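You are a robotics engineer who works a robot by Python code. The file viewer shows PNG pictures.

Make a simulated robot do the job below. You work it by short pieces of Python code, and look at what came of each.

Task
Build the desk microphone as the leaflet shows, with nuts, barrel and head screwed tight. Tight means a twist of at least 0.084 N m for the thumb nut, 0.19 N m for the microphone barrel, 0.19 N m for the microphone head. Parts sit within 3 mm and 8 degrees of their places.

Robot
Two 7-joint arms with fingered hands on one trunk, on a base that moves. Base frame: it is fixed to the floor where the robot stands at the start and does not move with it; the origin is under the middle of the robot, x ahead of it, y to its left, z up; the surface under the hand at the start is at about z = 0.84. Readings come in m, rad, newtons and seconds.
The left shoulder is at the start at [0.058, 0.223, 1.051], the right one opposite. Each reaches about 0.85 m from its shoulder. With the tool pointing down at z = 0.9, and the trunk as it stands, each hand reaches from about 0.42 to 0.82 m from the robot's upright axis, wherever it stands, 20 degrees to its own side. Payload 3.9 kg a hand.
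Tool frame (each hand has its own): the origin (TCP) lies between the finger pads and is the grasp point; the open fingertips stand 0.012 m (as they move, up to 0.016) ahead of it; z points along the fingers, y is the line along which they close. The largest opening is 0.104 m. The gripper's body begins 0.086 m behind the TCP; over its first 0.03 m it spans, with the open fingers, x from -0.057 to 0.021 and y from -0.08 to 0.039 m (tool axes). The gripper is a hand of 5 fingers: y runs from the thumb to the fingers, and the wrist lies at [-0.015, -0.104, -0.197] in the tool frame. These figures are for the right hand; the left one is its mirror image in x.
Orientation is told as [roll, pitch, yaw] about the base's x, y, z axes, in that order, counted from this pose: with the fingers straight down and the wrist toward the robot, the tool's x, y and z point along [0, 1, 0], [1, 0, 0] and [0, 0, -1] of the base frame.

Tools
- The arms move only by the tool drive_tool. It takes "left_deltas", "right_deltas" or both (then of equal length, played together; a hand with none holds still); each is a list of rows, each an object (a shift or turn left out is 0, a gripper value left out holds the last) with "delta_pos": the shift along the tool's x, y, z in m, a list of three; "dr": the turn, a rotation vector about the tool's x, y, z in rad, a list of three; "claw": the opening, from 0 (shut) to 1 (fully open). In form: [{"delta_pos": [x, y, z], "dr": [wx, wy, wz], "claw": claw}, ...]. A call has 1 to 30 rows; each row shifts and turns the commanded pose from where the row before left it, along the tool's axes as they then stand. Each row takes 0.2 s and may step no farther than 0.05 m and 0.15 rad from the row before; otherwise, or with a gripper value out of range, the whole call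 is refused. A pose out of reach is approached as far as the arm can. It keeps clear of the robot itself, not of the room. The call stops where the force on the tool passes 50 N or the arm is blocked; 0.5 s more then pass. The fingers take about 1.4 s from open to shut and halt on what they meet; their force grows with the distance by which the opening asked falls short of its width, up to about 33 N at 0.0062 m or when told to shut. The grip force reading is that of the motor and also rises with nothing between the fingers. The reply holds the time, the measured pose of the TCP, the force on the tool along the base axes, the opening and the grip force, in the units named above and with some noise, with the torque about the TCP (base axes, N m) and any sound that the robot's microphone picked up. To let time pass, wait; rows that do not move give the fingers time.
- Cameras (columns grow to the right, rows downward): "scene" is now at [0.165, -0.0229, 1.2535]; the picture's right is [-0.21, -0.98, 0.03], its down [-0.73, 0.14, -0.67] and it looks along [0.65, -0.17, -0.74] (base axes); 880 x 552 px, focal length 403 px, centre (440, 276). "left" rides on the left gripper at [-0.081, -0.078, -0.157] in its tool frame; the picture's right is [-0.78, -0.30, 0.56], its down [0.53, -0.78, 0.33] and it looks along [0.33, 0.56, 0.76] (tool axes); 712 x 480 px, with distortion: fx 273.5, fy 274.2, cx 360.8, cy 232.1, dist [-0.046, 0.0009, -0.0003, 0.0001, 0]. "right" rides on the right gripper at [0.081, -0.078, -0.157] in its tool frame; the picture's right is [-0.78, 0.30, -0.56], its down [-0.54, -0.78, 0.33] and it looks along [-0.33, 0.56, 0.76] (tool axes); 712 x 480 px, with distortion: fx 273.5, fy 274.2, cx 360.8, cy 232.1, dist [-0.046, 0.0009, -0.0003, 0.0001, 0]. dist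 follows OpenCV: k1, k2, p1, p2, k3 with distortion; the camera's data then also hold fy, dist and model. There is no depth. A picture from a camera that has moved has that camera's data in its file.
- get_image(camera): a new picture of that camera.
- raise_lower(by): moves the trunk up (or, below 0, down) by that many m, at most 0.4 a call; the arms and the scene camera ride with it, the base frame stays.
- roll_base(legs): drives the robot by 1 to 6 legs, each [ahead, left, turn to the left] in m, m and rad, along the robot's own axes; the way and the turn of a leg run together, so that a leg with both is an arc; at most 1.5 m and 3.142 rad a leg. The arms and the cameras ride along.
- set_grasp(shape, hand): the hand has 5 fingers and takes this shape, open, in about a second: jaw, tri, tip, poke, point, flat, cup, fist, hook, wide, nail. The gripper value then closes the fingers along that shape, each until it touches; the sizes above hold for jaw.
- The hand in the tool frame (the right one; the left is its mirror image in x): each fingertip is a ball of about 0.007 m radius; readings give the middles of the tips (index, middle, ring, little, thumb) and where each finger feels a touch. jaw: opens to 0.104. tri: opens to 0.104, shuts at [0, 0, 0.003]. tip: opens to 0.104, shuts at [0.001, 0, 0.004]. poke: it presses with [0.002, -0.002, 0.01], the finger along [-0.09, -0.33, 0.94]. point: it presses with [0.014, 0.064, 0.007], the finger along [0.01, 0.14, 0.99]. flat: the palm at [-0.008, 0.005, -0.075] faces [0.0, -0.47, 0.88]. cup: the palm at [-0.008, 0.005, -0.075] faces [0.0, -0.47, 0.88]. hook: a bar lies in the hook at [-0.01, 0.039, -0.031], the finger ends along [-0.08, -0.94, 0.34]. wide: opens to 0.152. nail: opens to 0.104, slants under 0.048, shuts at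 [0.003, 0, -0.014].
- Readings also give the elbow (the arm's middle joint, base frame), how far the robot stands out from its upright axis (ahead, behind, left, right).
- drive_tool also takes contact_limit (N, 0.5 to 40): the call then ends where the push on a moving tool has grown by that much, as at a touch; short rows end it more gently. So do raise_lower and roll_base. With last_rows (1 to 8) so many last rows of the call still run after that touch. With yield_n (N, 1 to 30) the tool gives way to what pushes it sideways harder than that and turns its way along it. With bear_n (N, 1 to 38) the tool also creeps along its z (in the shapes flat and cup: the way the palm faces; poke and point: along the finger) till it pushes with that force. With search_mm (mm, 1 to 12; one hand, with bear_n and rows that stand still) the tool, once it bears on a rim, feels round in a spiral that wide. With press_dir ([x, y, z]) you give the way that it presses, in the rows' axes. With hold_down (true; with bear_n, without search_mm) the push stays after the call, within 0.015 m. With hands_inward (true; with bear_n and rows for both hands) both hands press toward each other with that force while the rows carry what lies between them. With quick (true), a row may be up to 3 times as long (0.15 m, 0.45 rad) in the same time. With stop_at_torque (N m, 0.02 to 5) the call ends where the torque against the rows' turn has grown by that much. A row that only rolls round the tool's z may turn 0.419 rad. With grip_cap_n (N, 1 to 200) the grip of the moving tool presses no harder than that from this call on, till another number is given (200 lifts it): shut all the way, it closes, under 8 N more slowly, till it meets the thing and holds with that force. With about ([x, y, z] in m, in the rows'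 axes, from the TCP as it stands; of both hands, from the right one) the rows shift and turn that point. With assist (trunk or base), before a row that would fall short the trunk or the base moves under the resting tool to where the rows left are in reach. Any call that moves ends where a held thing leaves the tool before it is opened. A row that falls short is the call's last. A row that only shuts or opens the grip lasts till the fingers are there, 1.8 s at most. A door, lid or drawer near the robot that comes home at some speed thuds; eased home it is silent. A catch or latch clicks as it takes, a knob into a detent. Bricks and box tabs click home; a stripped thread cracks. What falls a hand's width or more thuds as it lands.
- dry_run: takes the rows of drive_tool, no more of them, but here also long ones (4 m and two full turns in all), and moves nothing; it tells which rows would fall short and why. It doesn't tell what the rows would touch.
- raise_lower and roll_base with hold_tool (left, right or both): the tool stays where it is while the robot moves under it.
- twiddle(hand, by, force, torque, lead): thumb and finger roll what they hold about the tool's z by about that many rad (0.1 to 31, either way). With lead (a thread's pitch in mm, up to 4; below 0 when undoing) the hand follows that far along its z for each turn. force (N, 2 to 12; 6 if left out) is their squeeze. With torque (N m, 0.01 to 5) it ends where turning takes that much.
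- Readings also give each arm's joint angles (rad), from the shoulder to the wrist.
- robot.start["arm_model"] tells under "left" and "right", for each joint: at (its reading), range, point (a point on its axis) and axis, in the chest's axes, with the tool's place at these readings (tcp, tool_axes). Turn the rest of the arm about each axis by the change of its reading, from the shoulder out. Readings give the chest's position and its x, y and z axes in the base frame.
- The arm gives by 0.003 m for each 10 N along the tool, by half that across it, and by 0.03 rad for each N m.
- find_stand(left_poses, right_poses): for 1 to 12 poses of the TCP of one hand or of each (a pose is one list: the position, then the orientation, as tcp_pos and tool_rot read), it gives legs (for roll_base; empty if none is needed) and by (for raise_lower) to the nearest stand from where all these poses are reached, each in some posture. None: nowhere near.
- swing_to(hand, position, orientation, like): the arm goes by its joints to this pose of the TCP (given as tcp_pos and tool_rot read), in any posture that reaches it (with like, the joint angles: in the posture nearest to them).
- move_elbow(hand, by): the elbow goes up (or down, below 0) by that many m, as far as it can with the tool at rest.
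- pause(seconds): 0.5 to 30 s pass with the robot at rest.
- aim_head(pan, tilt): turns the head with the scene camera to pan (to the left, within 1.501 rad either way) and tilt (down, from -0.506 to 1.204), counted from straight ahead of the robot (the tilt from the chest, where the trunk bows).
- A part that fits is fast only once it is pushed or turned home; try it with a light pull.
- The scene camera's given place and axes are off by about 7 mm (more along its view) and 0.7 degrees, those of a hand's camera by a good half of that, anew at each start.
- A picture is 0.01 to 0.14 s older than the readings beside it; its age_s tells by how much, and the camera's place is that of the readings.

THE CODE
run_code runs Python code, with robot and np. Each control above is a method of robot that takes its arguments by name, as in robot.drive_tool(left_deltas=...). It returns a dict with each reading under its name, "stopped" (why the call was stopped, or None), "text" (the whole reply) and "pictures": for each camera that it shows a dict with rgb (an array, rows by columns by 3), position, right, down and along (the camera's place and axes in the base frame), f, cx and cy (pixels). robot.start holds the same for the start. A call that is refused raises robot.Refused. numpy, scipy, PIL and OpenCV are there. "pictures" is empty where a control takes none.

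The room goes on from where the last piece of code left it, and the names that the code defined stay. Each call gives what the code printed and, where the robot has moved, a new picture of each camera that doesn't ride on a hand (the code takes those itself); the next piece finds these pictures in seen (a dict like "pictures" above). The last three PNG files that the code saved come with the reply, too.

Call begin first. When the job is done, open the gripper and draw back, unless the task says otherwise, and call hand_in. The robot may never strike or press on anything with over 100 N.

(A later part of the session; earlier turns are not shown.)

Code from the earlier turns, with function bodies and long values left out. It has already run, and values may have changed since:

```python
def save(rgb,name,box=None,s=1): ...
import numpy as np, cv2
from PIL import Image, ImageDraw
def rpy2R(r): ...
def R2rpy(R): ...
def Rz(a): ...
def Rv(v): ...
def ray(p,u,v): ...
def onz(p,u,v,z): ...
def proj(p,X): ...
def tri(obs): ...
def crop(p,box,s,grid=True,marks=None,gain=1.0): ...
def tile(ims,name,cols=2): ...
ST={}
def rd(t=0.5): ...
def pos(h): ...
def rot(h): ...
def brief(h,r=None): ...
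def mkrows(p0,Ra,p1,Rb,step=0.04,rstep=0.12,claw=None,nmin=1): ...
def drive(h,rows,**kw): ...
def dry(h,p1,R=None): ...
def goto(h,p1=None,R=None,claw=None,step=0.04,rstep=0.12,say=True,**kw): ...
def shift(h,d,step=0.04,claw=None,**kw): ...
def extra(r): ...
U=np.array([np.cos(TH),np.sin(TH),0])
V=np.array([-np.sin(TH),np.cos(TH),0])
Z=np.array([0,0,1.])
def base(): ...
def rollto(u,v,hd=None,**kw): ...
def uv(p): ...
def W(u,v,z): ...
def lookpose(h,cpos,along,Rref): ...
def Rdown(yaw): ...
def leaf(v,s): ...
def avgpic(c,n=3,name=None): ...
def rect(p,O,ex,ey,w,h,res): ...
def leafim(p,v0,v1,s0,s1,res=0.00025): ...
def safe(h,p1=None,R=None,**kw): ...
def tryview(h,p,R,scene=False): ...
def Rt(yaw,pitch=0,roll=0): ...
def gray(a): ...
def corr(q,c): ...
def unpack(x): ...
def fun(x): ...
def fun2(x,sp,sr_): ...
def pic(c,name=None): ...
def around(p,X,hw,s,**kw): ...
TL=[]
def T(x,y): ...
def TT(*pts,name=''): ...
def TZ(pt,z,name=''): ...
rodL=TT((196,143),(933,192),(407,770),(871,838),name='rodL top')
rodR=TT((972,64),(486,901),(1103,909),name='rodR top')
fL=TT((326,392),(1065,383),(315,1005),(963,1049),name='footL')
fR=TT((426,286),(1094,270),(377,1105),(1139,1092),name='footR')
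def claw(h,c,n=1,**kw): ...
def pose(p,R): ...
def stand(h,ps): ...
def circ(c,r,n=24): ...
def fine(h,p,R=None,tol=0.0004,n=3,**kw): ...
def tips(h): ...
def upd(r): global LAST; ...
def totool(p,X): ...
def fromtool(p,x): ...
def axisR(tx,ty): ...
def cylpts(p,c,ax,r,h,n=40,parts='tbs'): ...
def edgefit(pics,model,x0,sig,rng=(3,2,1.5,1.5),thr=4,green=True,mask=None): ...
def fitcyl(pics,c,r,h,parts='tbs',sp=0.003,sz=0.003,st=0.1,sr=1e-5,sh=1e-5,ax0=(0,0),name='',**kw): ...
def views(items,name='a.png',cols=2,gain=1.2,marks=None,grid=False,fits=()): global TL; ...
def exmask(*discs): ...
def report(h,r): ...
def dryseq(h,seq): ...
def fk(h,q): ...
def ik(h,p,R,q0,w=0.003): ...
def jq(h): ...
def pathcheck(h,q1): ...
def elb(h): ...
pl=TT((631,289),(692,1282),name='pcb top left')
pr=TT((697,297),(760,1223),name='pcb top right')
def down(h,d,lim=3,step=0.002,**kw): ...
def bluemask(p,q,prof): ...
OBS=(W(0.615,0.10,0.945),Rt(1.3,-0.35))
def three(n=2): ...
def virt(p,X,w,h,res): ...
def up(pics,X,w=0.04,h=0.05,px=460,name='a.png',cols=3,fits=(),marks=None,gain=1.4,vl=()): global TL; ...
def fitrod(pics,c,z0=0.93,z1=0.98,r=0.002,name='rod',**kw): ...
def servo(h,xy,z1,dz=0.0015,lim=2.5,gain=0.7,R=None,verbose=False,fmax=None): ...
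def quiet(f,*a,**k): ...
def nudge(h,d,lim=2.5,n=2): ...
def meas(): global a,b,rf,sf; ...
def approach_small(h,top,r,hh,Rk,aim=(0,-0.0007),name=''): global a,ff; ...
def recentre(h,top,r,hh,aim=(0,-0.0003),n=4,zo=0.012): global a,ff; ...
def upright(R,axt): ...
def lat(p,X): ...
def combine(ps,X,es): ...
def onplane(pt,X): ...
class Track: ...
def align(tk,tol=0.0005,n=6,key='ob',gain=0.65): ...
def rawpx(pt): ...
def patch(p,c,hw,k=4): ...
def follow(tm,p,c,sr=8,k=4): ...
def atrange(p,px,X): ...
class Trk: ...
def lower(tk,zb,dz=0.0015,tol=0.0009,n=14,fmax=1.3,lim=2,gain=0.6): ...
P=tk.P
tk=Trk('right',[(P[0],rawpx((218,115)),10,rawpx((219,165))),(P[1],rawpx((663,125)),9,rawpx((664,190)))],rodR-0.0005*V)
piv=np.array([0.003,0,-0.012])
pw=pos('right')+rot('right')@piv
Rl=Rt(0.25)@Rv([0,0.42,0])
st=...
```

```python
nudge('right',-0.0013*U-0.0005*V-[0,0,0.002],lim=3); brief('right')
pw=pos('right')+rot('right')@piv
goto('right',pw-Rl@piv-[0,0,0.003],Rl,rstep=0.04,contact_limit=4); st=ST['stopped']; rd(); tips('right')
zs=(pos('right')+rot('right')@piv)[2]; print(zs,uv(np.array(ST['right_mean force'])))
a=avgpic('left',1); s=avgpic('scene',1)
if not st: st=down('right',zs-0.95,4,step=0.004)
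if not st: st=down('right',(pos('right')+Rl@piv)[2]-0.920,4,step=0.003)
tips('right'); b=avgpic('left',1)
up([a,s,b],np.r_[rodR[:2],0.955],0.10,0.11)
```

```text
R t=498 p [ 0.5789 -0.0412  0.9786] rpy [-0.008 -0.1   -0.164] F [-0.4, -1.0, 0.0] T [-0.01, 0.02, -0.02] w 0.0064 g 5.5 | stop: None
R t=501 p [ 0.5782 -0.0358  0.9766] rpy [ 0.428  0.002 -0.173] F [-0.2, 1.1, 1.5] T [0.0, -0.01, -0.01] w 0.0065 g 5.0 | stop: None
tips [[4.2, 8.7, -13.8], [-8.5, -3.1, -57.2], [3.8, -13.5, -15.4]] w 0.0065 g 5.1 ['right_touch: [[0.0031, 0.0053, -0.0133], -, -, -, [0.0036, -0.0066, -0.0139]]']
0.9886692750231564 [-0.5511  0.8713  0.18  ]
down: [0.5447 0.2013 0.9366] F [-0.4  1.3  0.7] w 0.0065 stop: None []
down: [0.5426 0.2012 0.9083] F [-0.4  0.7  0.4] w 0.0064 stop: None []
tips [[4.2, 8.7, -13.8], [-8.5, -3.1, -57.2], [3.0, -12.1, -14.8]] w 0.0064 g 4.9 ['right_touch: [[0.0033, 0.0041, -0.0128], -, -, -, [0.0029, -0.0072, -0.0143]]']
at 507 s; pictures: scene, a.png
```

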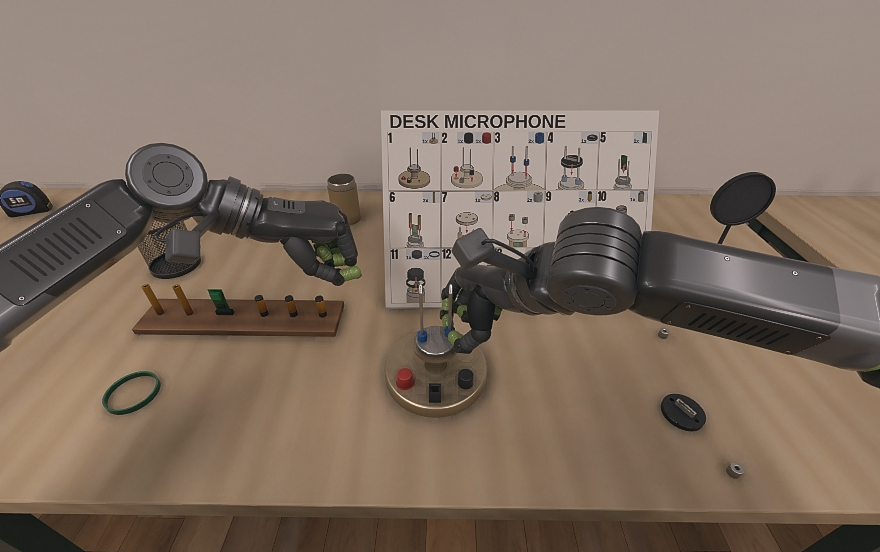

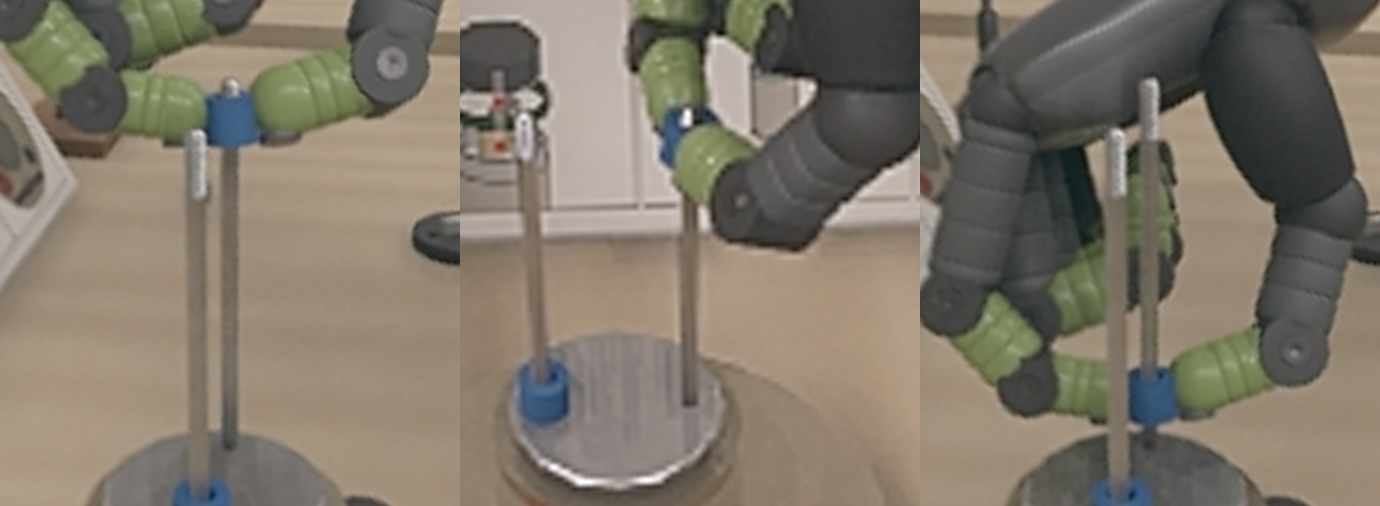

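```python
claw('right',0.22); rd()
shift('right',-0.03*(Rt(0.25)@[1,0,0])+[0,0,0.012],step=0.005,contact_limit=3); print(ST['stopped'])
safe('right',W(0.53,0.09,0.99),Rt(0.25),step=0.02); rd()
a=avgpic('left',2); s=avgpic('scene',2)
up([a,s],np.r_[W(0.543,0.217,0)[:2],0.92],0.08,0.06,name='b.png',marks=[fL,fR])
safe('right',W(0.49,-0.10,0.93),Rt(0.6),step=0.03); rd(); b=avgpic('right',2); elb('right')
safe('right',W(0.485,-0.12,0.91),Rt(-0.5),step=0.03); rd(); c=avgpic('right',2); elb('right'); s=avgpic('scene',2)
pc=onz(s,682,410,0.847); print(uv(pc))
up([b,c,s],pc,0.07,0.07,gain=1.8)
```

```text
None
R t=513 p [ 0.521  -0.1324  0.9906] rpy [-0.001 -0.002 -0.164] F [0.1, -0.9, 0.1] T [-0.01, 0.01, 0.0] w 0.023 g 0.1 | stop: None
R t=516 p [ 0.4082 -0.288   0.9288] rpy [ 0.    -0.005  0.175] F [0.7, -0.1, -0.2] T [0.03, 0.01, -0.01] w 0.023 g 0.2 | stop: None
elbow [ 0.1594 -0.3295  1.063 ] [ 1.857  1.401 -1.454  2.032  1.662 -1.126  0.056]
R t=519 p [ 0.3926 -0.3095  0.913 ] rpy [-0.001  0.    -0.909] F [0.4, 0.8, 0.4] T [-0.01, 0.03, 0.01] w 0.023 g 0.0 | stop: None
  off by 0.0046 m 0.009 rad
elbow [ 0.1967 -0.3206  1.0721] [ 1.941  1.292 -1.56   2.243  1.1   -1.599  1.4  ]
[ 0.4736 -0.0783  0.847 ]
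at 519 s; pictures: scene, b.png, a.png
```

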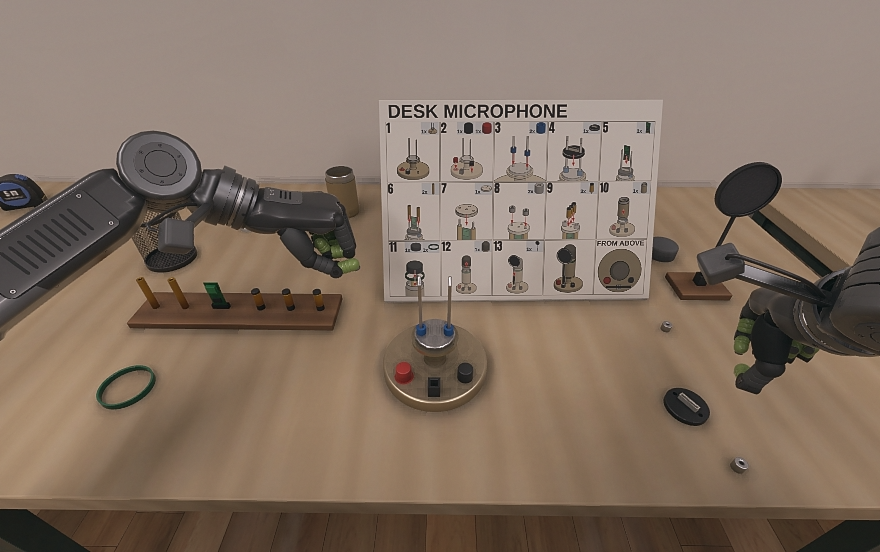

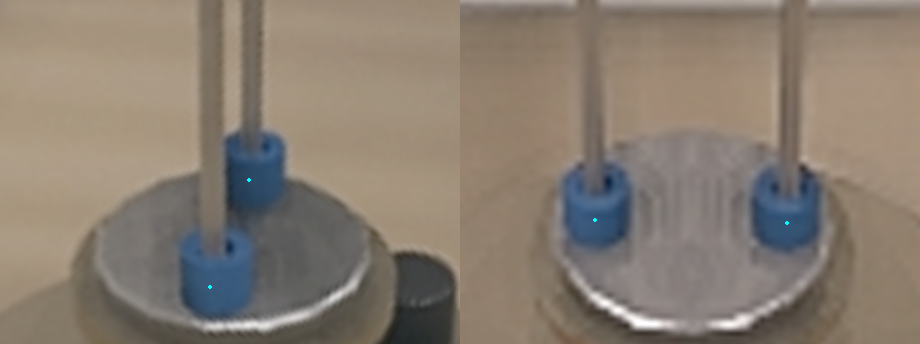

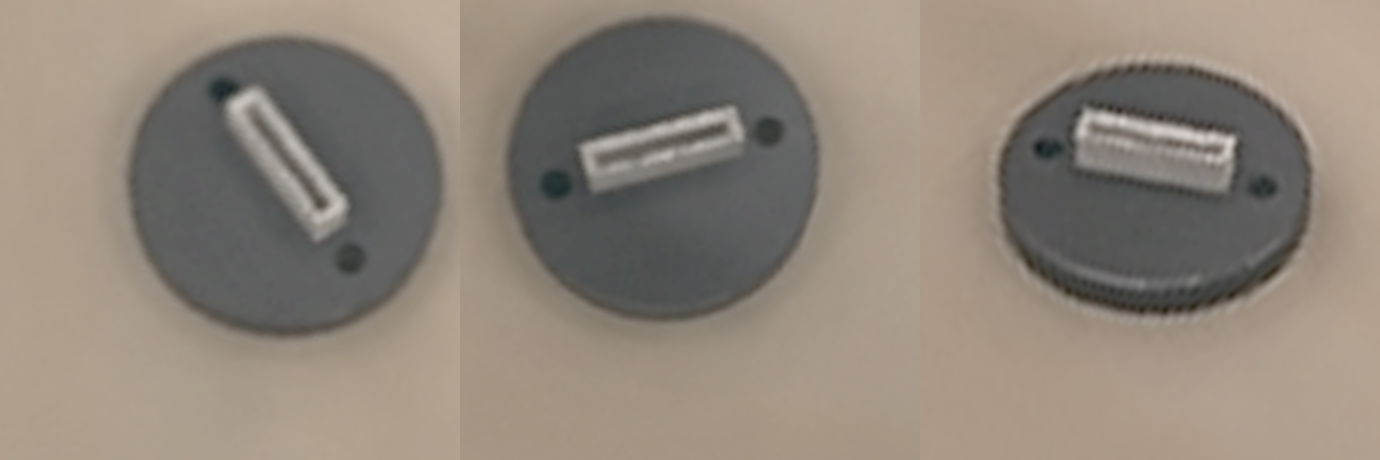

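```python
hA=TT((224,90),(555,184),(1047,148),name='holeA'); hB=TT((350,259),(768,130),(1262,187),name='holeB')
sA=TT((240,95),(581,155),(1080,118),name='sockA'); sB=TT((334,214),(740,116),(1235,148),name='sockB')
d=uv(hA-hB); print(np.linalg.norm(d[:2]),np.arctan2(d[1],d[0]))
pf=fitcyl([b,c,s],(hA+hB)/2,0.0235,0.007,sr=0.001,sh=0.002,st=1e-4,name='plate',parts='kb')
for p in (b,c,s): fitcyl([p],pf['top'],0.0235,0.007,sr=0.001,sz=1e-4,sh=0.002,st=1e-4,name=' single',parts='kb')
```

```text
holeA [ 0.4957 -0.0792  0.8493] [0.0004, 0.0008, 0.0007]
holeB [ 0.4661 -0.0956  0.8493] [0.0004, 0.0006, 0.0005]
sockA [ 0.4913 -0.0817  0.8571] [0.0005, 0.0009, 0.0005]
sockB [ 0.4703 -0.0936  0.8568] [0.0007, 0.0008, 0.0007]
0.03386731718987029 0.5074784217392487
plate top [ 0.4802 -0.0872  0.8506] bot [ 0.4802 -0.0872  0.8439] lean(u,v) deg [ 0. -0.] r 0.0238 h 0.0067 {'n': [40, 40, 40], 'inl': 87, 'med': 0.23}
 single top [ 0.4803 -0.0872  0.8506] bot [ 0.4803 -0.0872  0.8448] lean(u,v) deg [ 0. -0.] r 0.0240 h 0.0058 {'n': [40], 'inl': 40, 'med': 0.04}
 single top [ 0.4801 -0.0872  0.8506] bot [ 0.4801 -0.0872  0.8441] lean(u,v) deg [ 0. -0.] r 0.0238 h 0.0065 {'n': [40], 'inl': 40, 'med': 0.07}
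 single top [ 0.4792 -0.0852  0.8506] bot [ 0.4792 -0.0852  0.8444] lean(u,v) deg [ 0. -0.] r 0.0240 h 0.0062 {'n': [40], 'inl': 40, 'med': 0.08}
at 519 s; pictures: none, as the robot has not moved
```

```python
pcen=(hA+hB)/2; Rk=Rt(0.5075-np.pi/2)
safe('right',W(0.49,-0.09,0.94)); upd(robot.set_grasp(shape='tri',hand='right')); claw('right',0.62)
print(dryseq('right',[(np.r_[pcen[:2],0.92],Rk),(np.r_[pcen[:2],0.85],Rk)]))
safe('right',np.r_[pcen[:2],0.90],Rk,step=0.02); goto('right',np.r_[pcen[:2],0.859],Rk,step=0.008,contact_limit=3,say=False)
down('right',0.012,2.5); tips('right'); elb('right')
a=avgpic('right',2)
def fitplate(p,c,zt,th=0.008,r=0.024,**kw): return quiet(fitcyl,[p],np.r_[c[:2],zt+th],r,th,sr=0.0001,sz=0.0001,sh=0.0005,st=1e-4,parts='kb',**kw)
pf=fitplate(a,pcen,pos('right')[2]-0.012); print(totool(a,pf['top']),pf['h'])
views([(a,pcen,(60,55),7)],fits=[pf],gain=1.8)
```

```text
R t=520 p [ 0.4131 -0.2771  0.9407] rpy [-0.001  0.    -0.907] F [0.2, -0.7, 0.5] T [-0.01, 0.06, 0.02] w 0.023 g 0.1 | stop: None
  off by 0.0045 m 0.000 rad
every row is in reach
R t=524 p [ 0.4031 -0.278   0.8989] rpy [-0.002 -0.001 -1.488] F [0.7, 0.0, 0.4] T [0.04, 0.06, 0.01] w 0.0653 g 0.2 | stop: None
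down: [ 0.4826 -0.0864  0.8516] F [ 0.  -0.7  0.7] w 0.0649 stop: stopped in row 6 (right hand): the force on the tool changed []
tips [[9.0, 38.6, 3.9], [-9.3, 39.2, 3.7], [0.0, -40.5, 3.2]] w 0.0649 g 0.1 ['right_touch: [-, [-0.0121, 0.0393, 0.0114], -, -, -]']
elbow [ 0.2854 -0.2712  1.0898] [ 1.993  0.976 -1.85   2.178  1.134 -1.838  2.21 ]
[-0.003   0.0001  0.004 ] 0.006811625770556358
at 528 s; pictures: scene, a.png
```

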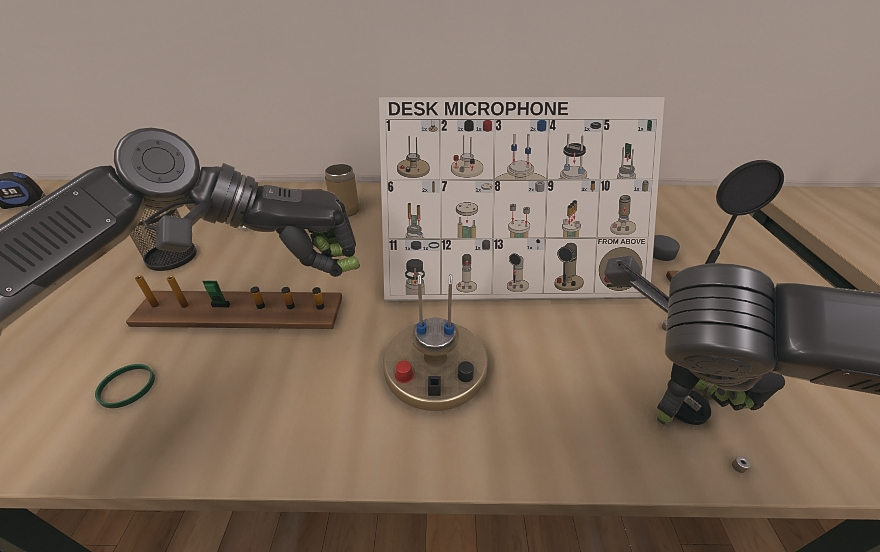

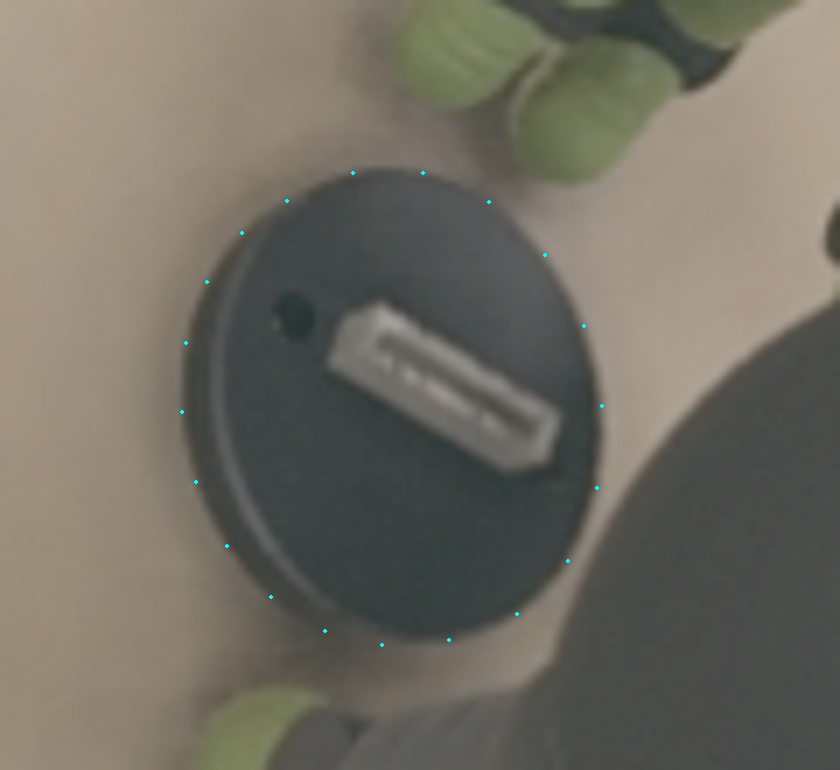

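```python
for i in range(3):
    t=totool(a,pf['top']); e=t[:2]-[0,0.0003]
    if abs(e[0])<0.0007 and abs(e[1])<0.0015: break
    nudge('right',[0,0,0.0015]); nudge('right',rot('right')@np.r_[0.85*e,0]); quiet(down,'right',0.005,2.5)
    a=avgpic('right',2); pf=fitplate(a,pf['top'],pos('right')[2]-0.012); print(totool(a,pf['top']))
r=drive('right',[{'claw':0.0}],grip_cap_n=8,bear_n=2.5); report('right',r); tips('right')
a=avgpic('right',2); pf=fitplate(a,pf['top'],pos('right')[2]-0.012); t0=totool(a,pf['top']); print(t0)
shift('right',[0,0,0.02],step=0.005); print(ST['stopped']); rd(2); tips('right'); c=avgpic('right',2); s=avgpic('scene',2)
f3=fitcyl([c],fromtool(c,t0),0.024,0.0068,sr=0.0001,sz=0.001,st=0.05,parts='tb',name='plate'); print(totool(c,f3['top']),totool(c,f3['bot']))
views([(a,pf['top'],(50,50),5),(c,f3['top'],(50,50),5)],gain=1.8,fits=[f3])
```

```text
[0.0018 0.     0.004 ]
[-0.0002  0.0018  0.004 ]
[ 0.0017 -0.0004  0.004 ]
None []
at [ 0.4805 -0.0877  0.8518] rpy [-0.004 -0.002 -1.484] F [ 0.  -0.4  1.7] w 0.0433 g 8.1
tips [[9.1, 27.5, 3.9], [-9.1, 27.3, 3.8], [0.2, -30.5, 3.1]] w 0.0433 g 8.1 ['right_touch: [[0.0068, 0.0218, 0.0039], [-0.007, 0.0229, 0.0039], -, -, [-0.0001, -0.0271, 0.0053]]']
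[ 0.0005 -0.0015  0.004 ]
None
tips [[8.5, 26.2, 4.2], [-9.1, 27.3, 3.8], [0.2, -30.5, 3.1]] w 0.0425 g 7.9 ['right_touch: [[0.0067, 0.0218, 0.0044], [-0.0069, 0.0222, 0.0038], -, -, [0.0009, -0.0262, 0.0043]]']
plate top [ 0.4801 -0.0862  0.8699] bot [ 0.4803 -0.0861  0.8631] lean(u,v) deg [-1.7 -1.1] r 0.0239 h 0.0068 {'n': [46], 'inl': 29, 'med': 0.21}
[ 0.0007 -0.0003  0.0043] [ 0.001  -0.0003  0.0111]
at 547 s; pictures: scene, a.png
```

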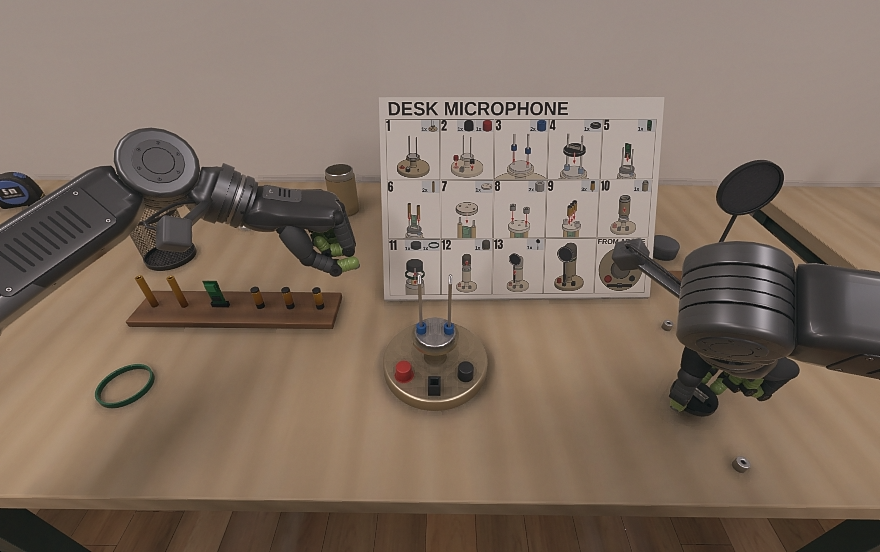

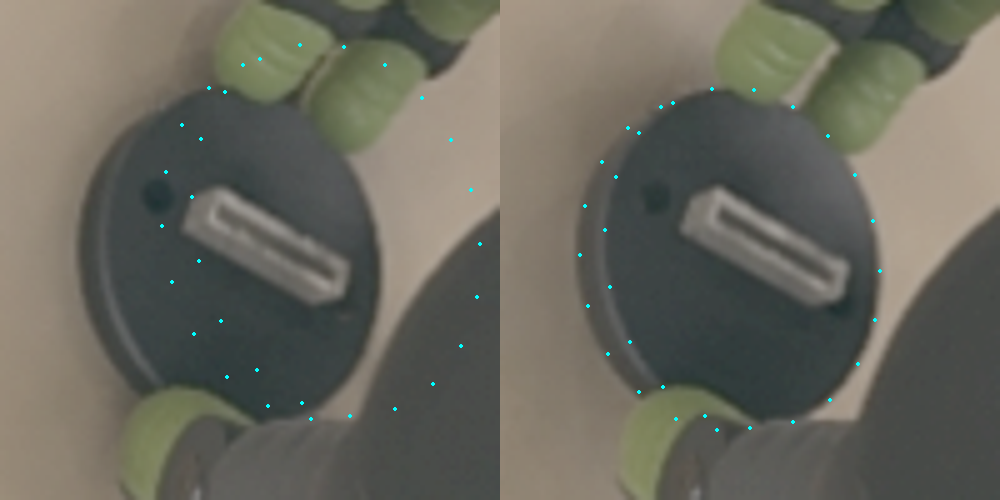

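```python
def intool(pt,z):
    p,x,y=T(*pt); o,d=ray(p,x,y); o=totool(p,o); d=p['R'].T@d; return o+d*(z-o[2])/d[2]
e1,e2,hh_=intool((716,211),-0.004),intool((833,278),-0.004),intool((655,196),0.004); print(e1,e2,hh_,np.arctan2((e1-e2)[1],(e1-e2)[0]))
pcb_=np.array([0.0007,-0.0008,0.0118])
ctr=(rodL+rodR)/2
Rk=Rt(-0.018)
safe('right',np.r_[pos('right')[:2],0.98],step=0.02,say=False)
safe('right',W(0.53,0.08,1.04),Rk,step=0.025,rstep=0.08)
safe('right',np.r_[ctr[:2],1.025]-Rk@pcb_,Rk,step=0.02)
fine('right',np.r_[ctr[:2],1.005]-Rk@pcb_,Rk,step=0.008,tol=0.001,n=2,contact_limit=3); tips('right')
a,b,s=three()
up([b,a,s],np.r_[ctr[:2],1.0],0.07,0.075,vl=[rodL,rodR],gain=1.7)
```

```text
[ 0.0122 -0.0017 -0.004 ] [-0.0083 -0.0011 -0.004 ] [ 0.0179 -0.0008  0.004 ] -0.027609821916389055
R t=548 p [ 0.4025 -0.2751  0.9733] rpy [-0.004 -0.002 -1.486] F [0.6, 0.1, -0.2] T [0.02, 0.0, -0.02] w 0.0425 g 8.2 | stop: None
  off by 0.0068 m 0.000 rad
R t=552 p [ 0.5162 -0.1408  1.0456] rpy [ 0.    -0.001 -0.432] F [0.2, 0.0, -0.9] T [0.05, -0.02, -0.03] w 0.0422 g 8.1 | stop: None
  off by 0.0058 m 0.004 rad
R t=554 p [ 0.5854 -0.0236  1.0349] rpy [-0.003 -0.002 -0.433] F [-0.4, -0.6, -0.7] T [0.0, -0.01, 0.02] w 0.0422 g 8.1 | stop: None
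R t=557 p [ 0.584  -0.0236  1.0162] rpy [-0.002 -0.001 -0.443] F [0.1, 0.2, -0.6] T [0.04, -0.02, 0.05] w 0.0419 g 8.3 | stop: None
tips [[8.5, 26.2, 4.2], [-9.0, 26.0, 3.2], [1.0, -30.6, 3.3]] w 0.0419 g 8.3 ['right_touch: [[0.0068, 0.0227, 0.0047], [-0.0072, 0.0218, 0.0045], -, -, [0.0004, -0.0263, 0.0037]]']
at 557 s; pictures: scene, a.png
```

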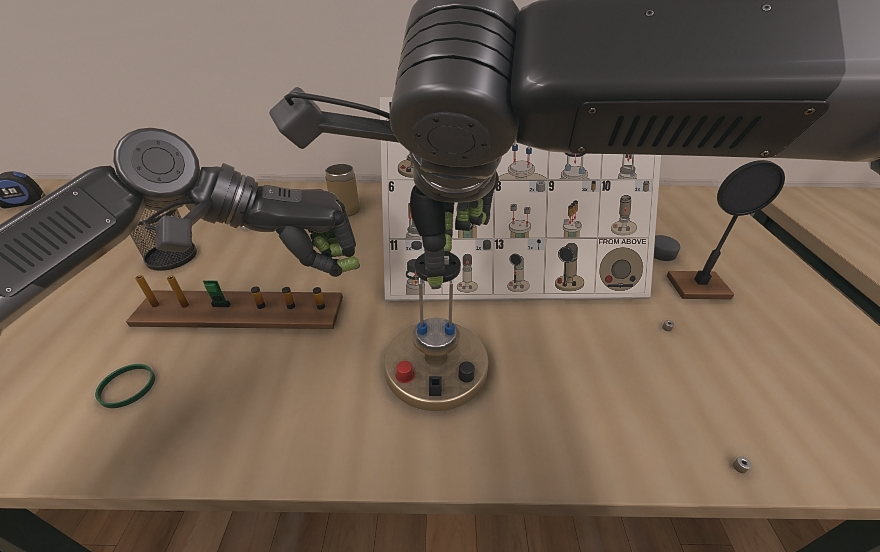

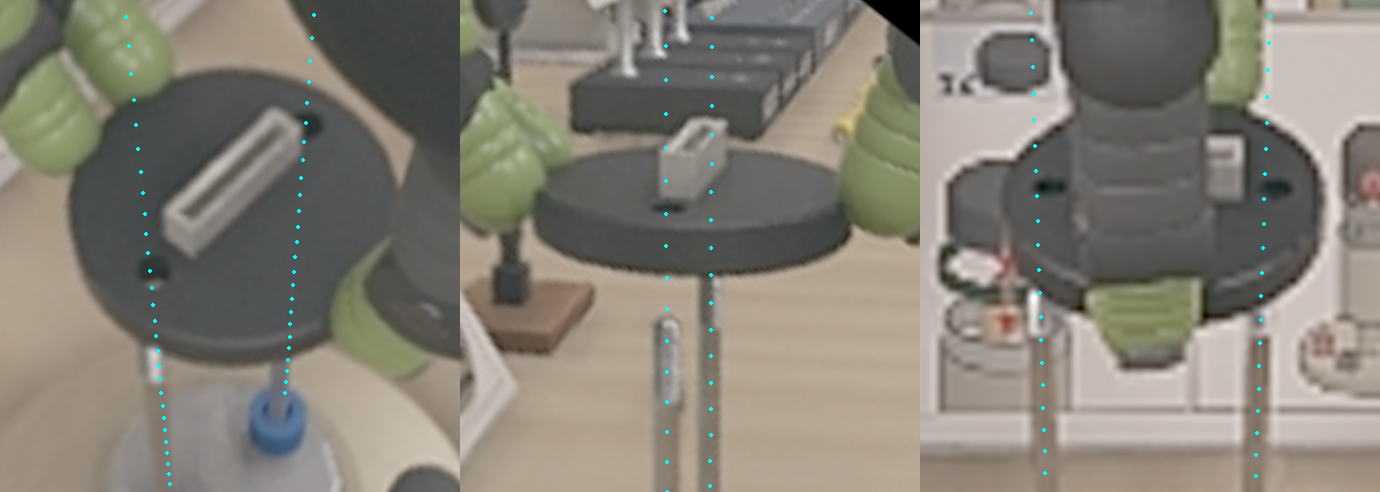

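```python
RL=[quiet(fitrod,[p],rodL,0.95,0.978) for p in (b,a,s)]; RRr=[quiet(fitrod,[p],rodR,0.95,0.978) for p in (b,a,s)]
def rodoff(pt,k,t):
    """sideways offset of a tile point from the vertical plane through the place t (0: left rod, 1: right rod) in view k"""
    p=(b,a,s)[k]; X=RL[k]['top']*(1-t)+RRr[k]['top']*t; A=atrange(p,rawpx(pt),X); return (A-X)@lat(p,X),lat(p,X),t
ims=[];TLL=[]
for k,p in enumerate((b,a)):
    up([p],np.r_[ctr[:2],1.012],0.045,0.045,700,name='t.png',vl=[RL[k]['top'],RRr[k]['top']],gain=2.0); ims.append(Image.open('t.png').copy()); t=TL[0]; t[3]=(k*ims[0].width,0,ims[0].width,ims[0].height); TLL.append(t)
import os; os.remove('t.png')
TL0=[t for t in TL]; TL[:]=TLL; tile(ims,'a.png',2)
```

```text
at 557 s; pictures: a.png
```

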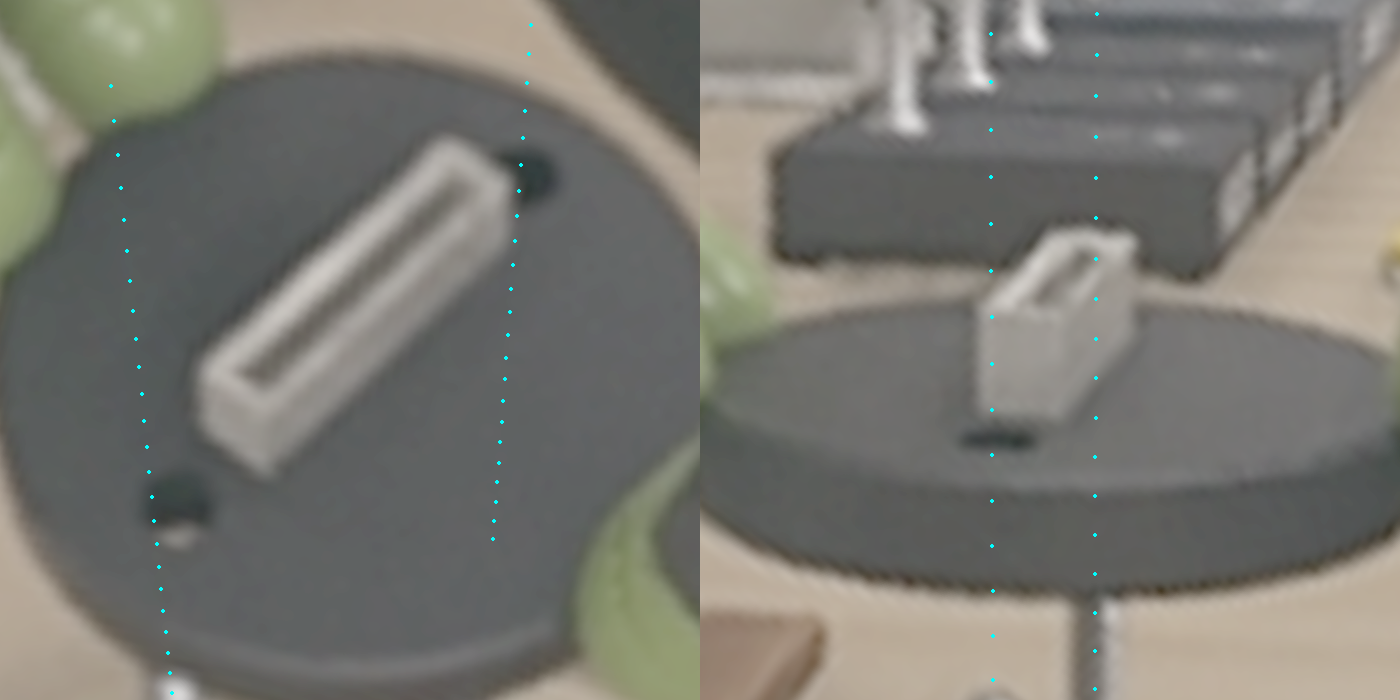

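```python
def solve2(ms):
    A=[];y=[]
    for e,l,t in ms:
        arm=(0.5-t)*(rodL-rodR); A.append([l@U,l@V,l@np.cross(Z,arm)]); y.append(e)
    x=np.linalg.lstsq(np.array(A),np.array(y),rcond=None)[0]; print('du,dv mm',(x[:2]*1000).round(2),'dyaw %.3f'%x[2],'res',((np.array(A)@x-y)*1000).round(2)); return x
ms=[rodoff((178,505),0,0),rodoff((523,175),0,1),rodoff((231,399),0,0.147),rodoff((481,159),0,0.853),rodoff((997,440),1,0),rodoff((1019,315),1,0.147),rodoff((1096,235),1,0.853)]
print(np.round([m[0]*1000 for m in ms],2)); x=solve2(ms)
x=solve2(ms+[(0.0025,-V,0),(0.0025,-V,1)])
```

```text
[1.54 0.21 1.48 0.54 0.3  0.61 0.9 ]
du,dv mm [-0.2  -1.31] dyaw 0.015 res [-0.28  0.5  -0.29  0.25  0.41  0.02 -0.65]
du,dv mm [ 0.24 -2.22] dyaw 0.016 res [ 0.1   0.64  0.05  0.42  0.18 -0.22 -0.94 -0.28 -0.27]
at 557 s; pictures: none, as the robot has not moved
```

```python
cams=[(b,rawpx((178,505)),7,rawpx((178,505))),(a,rawpx((1020,390)),8,rawpx((997,440)))]
tk=Trk('right',cams,rodL,zr=(0.95,0.975))
r=drive('right',[{'delta_pos':[float(x) for x in rot('right').T@(0.002*V-[0,0,0.003])],'dr':[0,0,-0.027]},{},{}],contact_limit=2.5); rd(); brief('right')
tk.meas(); align(tk,0.0006,4)
a,b,s=three()
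RL=[quiet(fitrod,[p],rodL,0.95,0.975) for p in (b,a,s)]; RRr=[quiet(fitrod,[p],rodR,0.95,0.975) for p in (b,a,s)]
def up2(ps,X,w,h,px,vls,gain=1.8,cols=3):
    ims=[];TLL=[]
    for k,(p,vl) in enumerate(zip(ps,vls)):
        up([p],X,w,h,px,name='t.png',vl=vl,gain=gain); ims.append(Image.open('t.png').copy()); t=TL[0]; t[3]=(k*ims[0].width,0,ims[0].width,ims[0].height); TLL.append(t)
    os.remove('t.png'); TL[:]=TLL; tile(ims,'a.png',cols)
up2((a,s),np.r_[ctr[:2],1.003],0.05,0.042,700,[[RL[k]['top'],RRr[k]['top']] for k in (1,2)])
```

```text
R t=558 p [ 0.5867 -0.0202  1.0132] rpy [-0.003  0.002 -0.413] F [0.3, 0.3, 0.8] T [-0.03, 0.0, 0.02] w 0.0411 g 8.2 | stop: None
off [ 0.6 -0.5] zb 1.0058 [0.99, 0.96] tcp [ 544.4  219.7 1013.2] F [ 0.1  0.3 -0.4] w 0.0411
off [-0.4 -0.6] zb 1.0057 [0.98, 0.95] tcp [ 544.6  218.7 1013. ] F [ 0.1  0.  -0.1] w 0.0412
off [-0.3 -0.3] zb 1.0058 [0.97, 0.95] tcp [ 544.6  218.7 1013. ] F [ 0.4  0.4 -0.1] w 0.0413
numpy/_core/fromnumeric.py:3860: RuntimeWarning: Mean of empty slice.
  return _methods._mean(a, axis=axis, dtype=dtype,
numpy/_core/_methods.py:144: RuntimeWarning: invalid value encountered in scalar divide
  ret = ret.dtype.type(ret / rcount)
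at 561 s; pictures: scene, a.png
```

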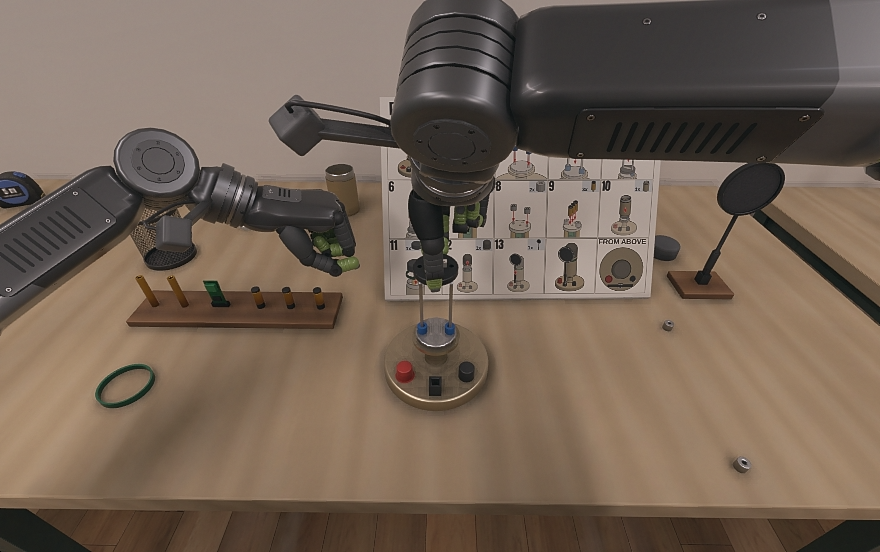

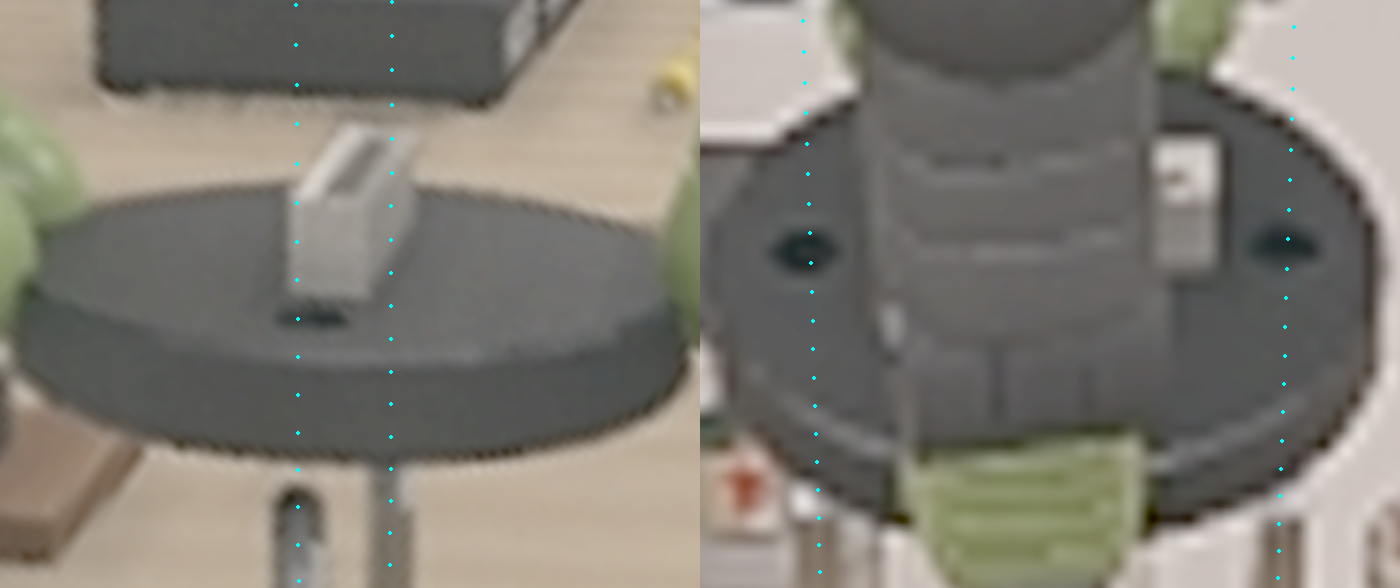

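```python
import warnings; warnings.filterwarnings('ignore')
c1_=rawpx((330,260)); an=rawpx((310,317))
tk.c[1]=dict(cam='left',tm=patch(a,c1_,6),c=c1_,d=an-c1_); tk.last=pos('right')
drive('right',[{'dr':[0,0,0.01]},{},{}]); rd(); tk.meas()
lower(tk,0.9955,n=18,fmax=1.8,lim=2.5); tk.show(w=0.06,h=0.06)
```

```text
off [-0.7  0.4] zb 1.0061 [0.98, 0.98] tcp [ 543.7  219.4 1013.4] F [ 0.2  0.4 -0.1] w 0.0415
off [-0.3  0.4] zb 1.0046 [0.97, 0.99] tcp [ 543.6  218.7 1011.8] F [ 0.   0.1 -0.5] w 0.0415
off [-0.1 -0.7] zb 1.0038 [0.98, 0.99] tcp [ 544.3  217.4 1009.9] F [-0.2 -0.2  0. ] w 0.0415
off [-0.  -0.6] zb 1.0021 [0.98, 0.99] tcp [ 543.7  218.3 1008.5] F [-0.1  0.2  0.2] w 0.0415
off [-0.7  0.5] zb 1.0003 [0.89, 0.99] tcp [ 543.1  218.8 1008.1] F [-0.  -0.3 -0.5] w 0.0415
off [-0.7  0.7] zb 0.9991 [0.91, 0.99] tcp [ 543.6  219.2 1005.9] F [-0.2  0.  -0.1] w 0.0415
off [-0.3 -0.5] zb 0.9990 [0.9, 0.99] tcp [ 543.6  218.3 1005.8] F [ 0.5  0.2 -0.4] w 0.0415
off [-0.4  0.6] zb 0.9974 [0.92, 0.98] tcp [ 543.5  219.2 1005.2] F [-0.1 -0.3  0. ] w 0.0414
off [0.2 0.6] zb 0.9959 [0.89, 0.99] tcp [ 545.4  217.7 1002.7] F [-0.9 -0.1 -0.1] w 0.0414
off [-0.   0.6] zb 0.9948 [0.74, 0.99] tcp [ 543.9  219.4 1001.7] F [ 0.2 -0.  -0.1] w 0.0414
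end None
at 574 s; pictures: scene, a.png
```

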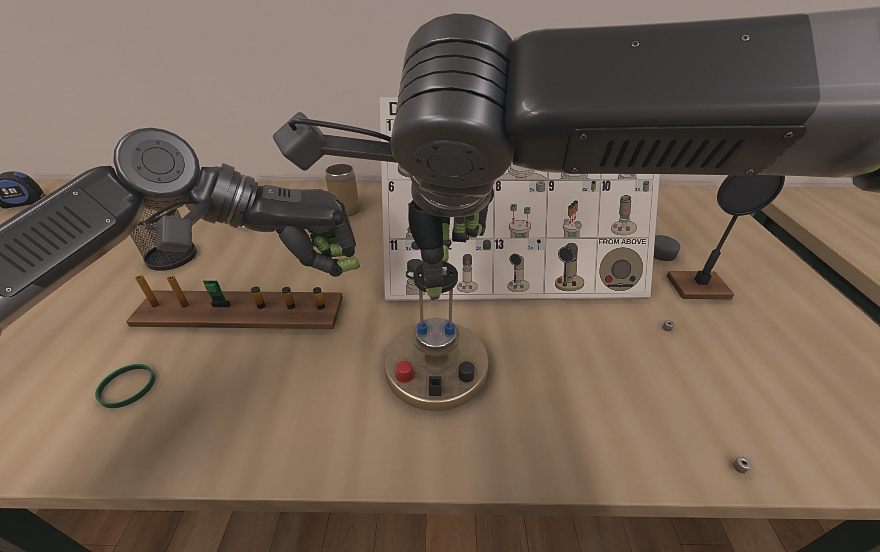

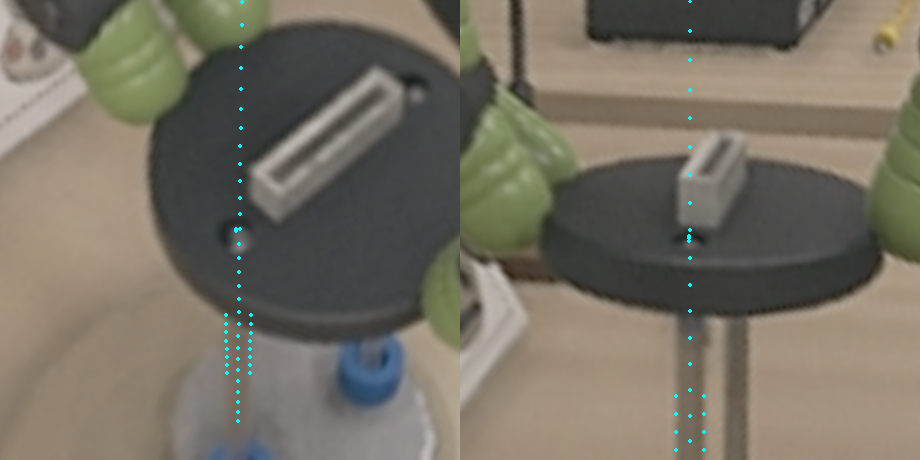

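```python
def slide(h,z1,dz=0.003,fz=2.5,k=0.0004,n=40,lim=5):
    for i in range(n):
        F=np.array(ST[h+'_mean force']); rem=pos(h)[2]-z1
        if rem<0.0007: print('reached'); break
        Fl=F*[1,1,0]; Fl=Fl if np.linalg.norm(Fl)>0.6 else 0*Fl
        st=nudge(h,np.clip(k*Fl,-0.0015,0.0015)-[0,0,min(dz,rem)],lim=lim,n=1); F=np.array(ST[h+'_mean force'])
        if F[2]>fz or (st and np.linalg.norm(F[:2])<1.2): print('stop',st and st[:40]); break
    print(uv(pos(h)),'F',uv(np.array(ST[h+'_mean force'])).round(1)); tips(h)
slide('right',0.970)
a,b,s=three(1)
up([a,s],np.r_[ctr[:2],0.975],0.09,0.09,gain=1.7)
```

```text
stop None
[0.5469 0.2186 0.9947] F [3.6 1.2 5.4]
tips [[9.1, 21.1, 3.9], [-8.7, 20.9, 3.0], [1.0, -17.3, 2.4]] w 0.0278 g 7.8 ['right_touch: [[0.0076, 0.0162, 0.0051], [-0.0069, 0.0173, 0.0049], -, -, [-0.0047, -0.0168, 0.0079]]']
at 579 s; pictures: scene, a.png
```

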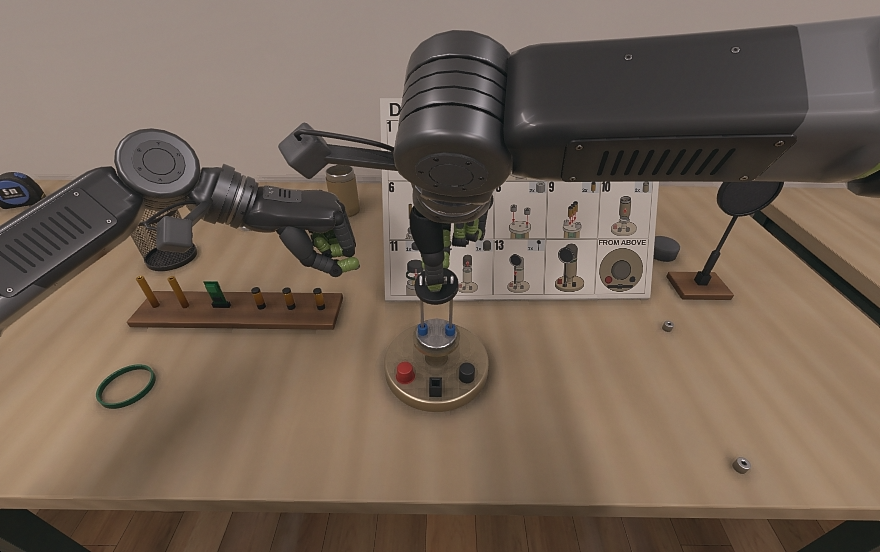

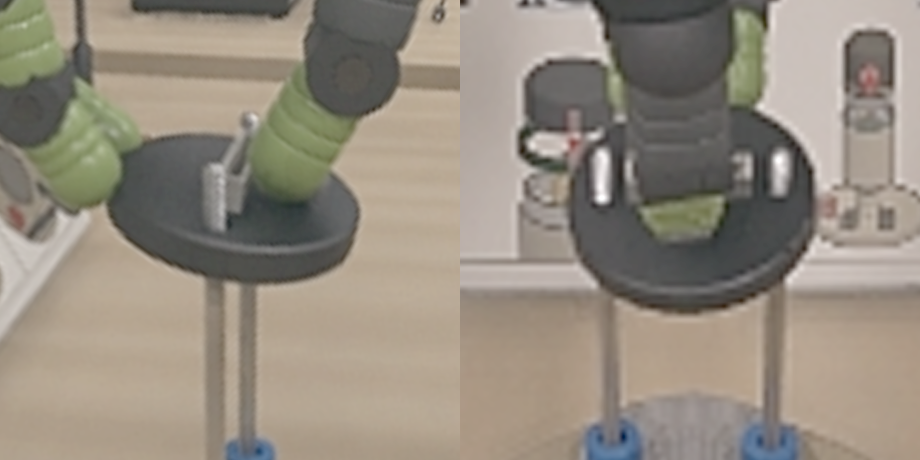

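```python
r=drive('right',[{'delta_pos':[0,0,-0.002],'claw':0.4},{'claw':0.5},{'claw':0.6},{'claw':0.62},{},{}]); report('right',r)
a,b,s=three(1)
up([a,s],np.r_[ctr[:2],0.955],0.10,0.12,gain=1.7)
```

```text
None []
at [0.5464 0.2189 0.993 ] rpy [-0.006  0.004 -0.419] F [-0.1 -0.2  0. ] w 0.0634 g 0.0
at 583 s; pictures: scene, a.png
```

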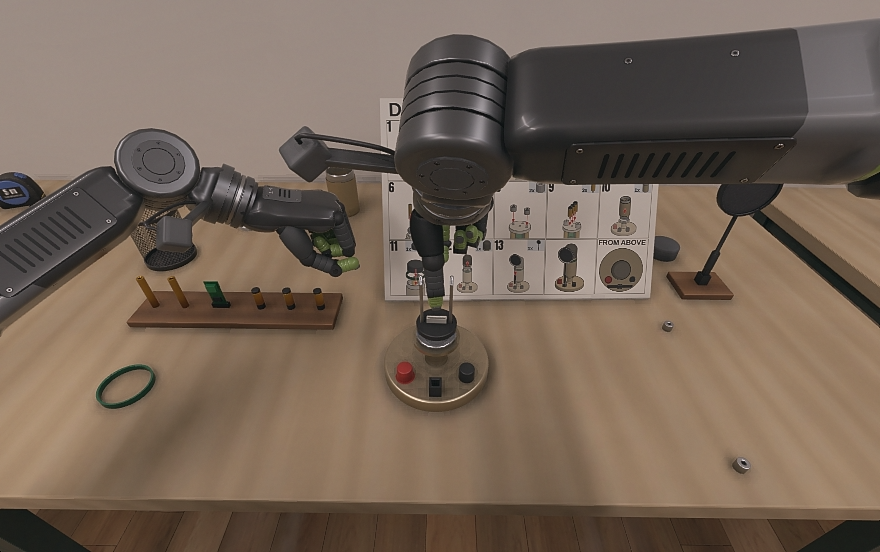

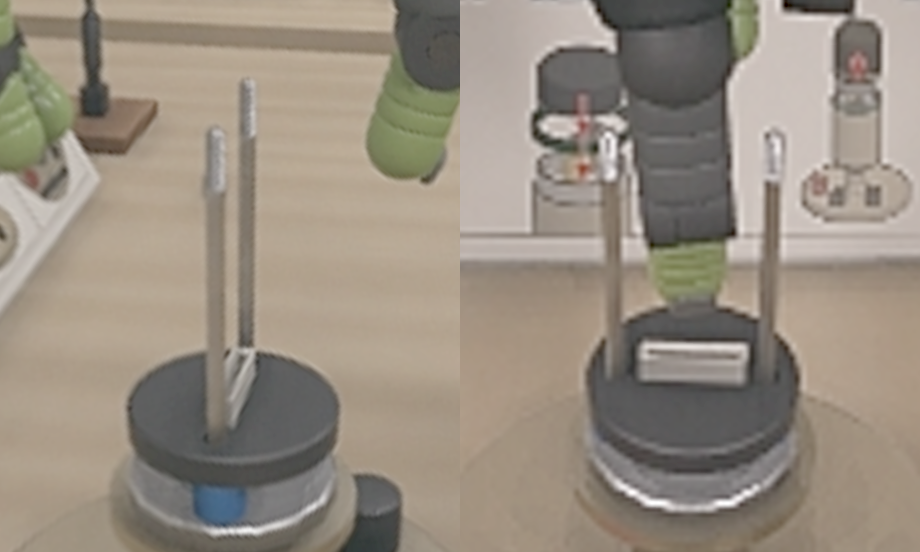

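```python
shift('right',[0,0,0.04],step=0.01,contact_limit=3)
safe('right',W(0.55,0.0,1.05),Rt(0.6)); upd(robot.set_grasp(shape='fist',hand='right'))
safe('right',W(0.55,0.0,1.05),OBS[1]); 
safe('left',W(0.58,0.45,1.0),Rt(-0.8,-0.1),step=0.025); upd(robot.set_grasp(shape='tri',hand='left')); claw('left',0.32)
safe('right',*OBS,step=0.02)
pcb=(pl+pr)/2
print(dryseq('left',[(np.r_[pcb[:2],0.96],Rt(0)),(np.r_[pcb[:2],0.89],Rt(0))]))
safe('left',W(0.62,0.555,0.96),Rt(-0.9),step=0.025); rd(); a=avgpic('left',2)
safe('left',np.r_[pcb[:2],0.945],Rt(0),step=0.025); rd(); b=avgpic('left',2); s=avgpic('scene',2); elb('left')
up([a,b,s],pcb-[0,0,0.02],0.06,0.075,gain=1.5)
```

```text
R t=587 p [ 0.5033 -0.2237  1.0503] rpy [ 0.003 -0.007  0.177] F [0.1, -0.1, 0.4] T [-0.03, 0.0, -0.03] w 0.0634 g 0.1 | stop: None
R t=590 p [ 0.503  -0.2216  1.0491] rpy [-0.003 -0.354  0.885] F [0.5, -0.1, -0.1] T [-0.02, 0.01, -0.01] w 0.0001 g 0.0 | stop: None
L t=593 p [0.7113 0.177  1.0017] rpy [ 0.003 -0.099 -1.22 ] F [-0.2, -0.2, -0.9] T [0.01, -0.02, 0.0] w 0.0961 g 0.1 | stop: None
R t=598 p [ 0.6034 -0.1588  0.9437] rpy [ 0.004 -0.345  0.885] F [-0.2, 0.3, 0.1] T [-0.05, -0.02, 0.01] w 0.0001 g 0.1 | stop: None
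every row is in reach
L t=599 p [0.7909 0.2562 0.9598] rpy [-0.009 -0.003 -1.319] F [0.2, -0.2, -0.1] T [-0.01, -0.02, 0.0] w 0.0335 g 0.0 | stop: None
L t=602 p [0.8127 0.229  0.944 ] rpy [ 0.001 -0.004 -0.415] F [0.2, -0.4, 0.5] T [0.01, 0.01, -0.03] w 0.0335 g 0.1 | stop: None
elbow [0.283  0.6948 1.0741] [ 1.868  0.99  -1.447  1.56   1.276 -1.253  0.599]
at 602 s; pictures: scene, a.png
```

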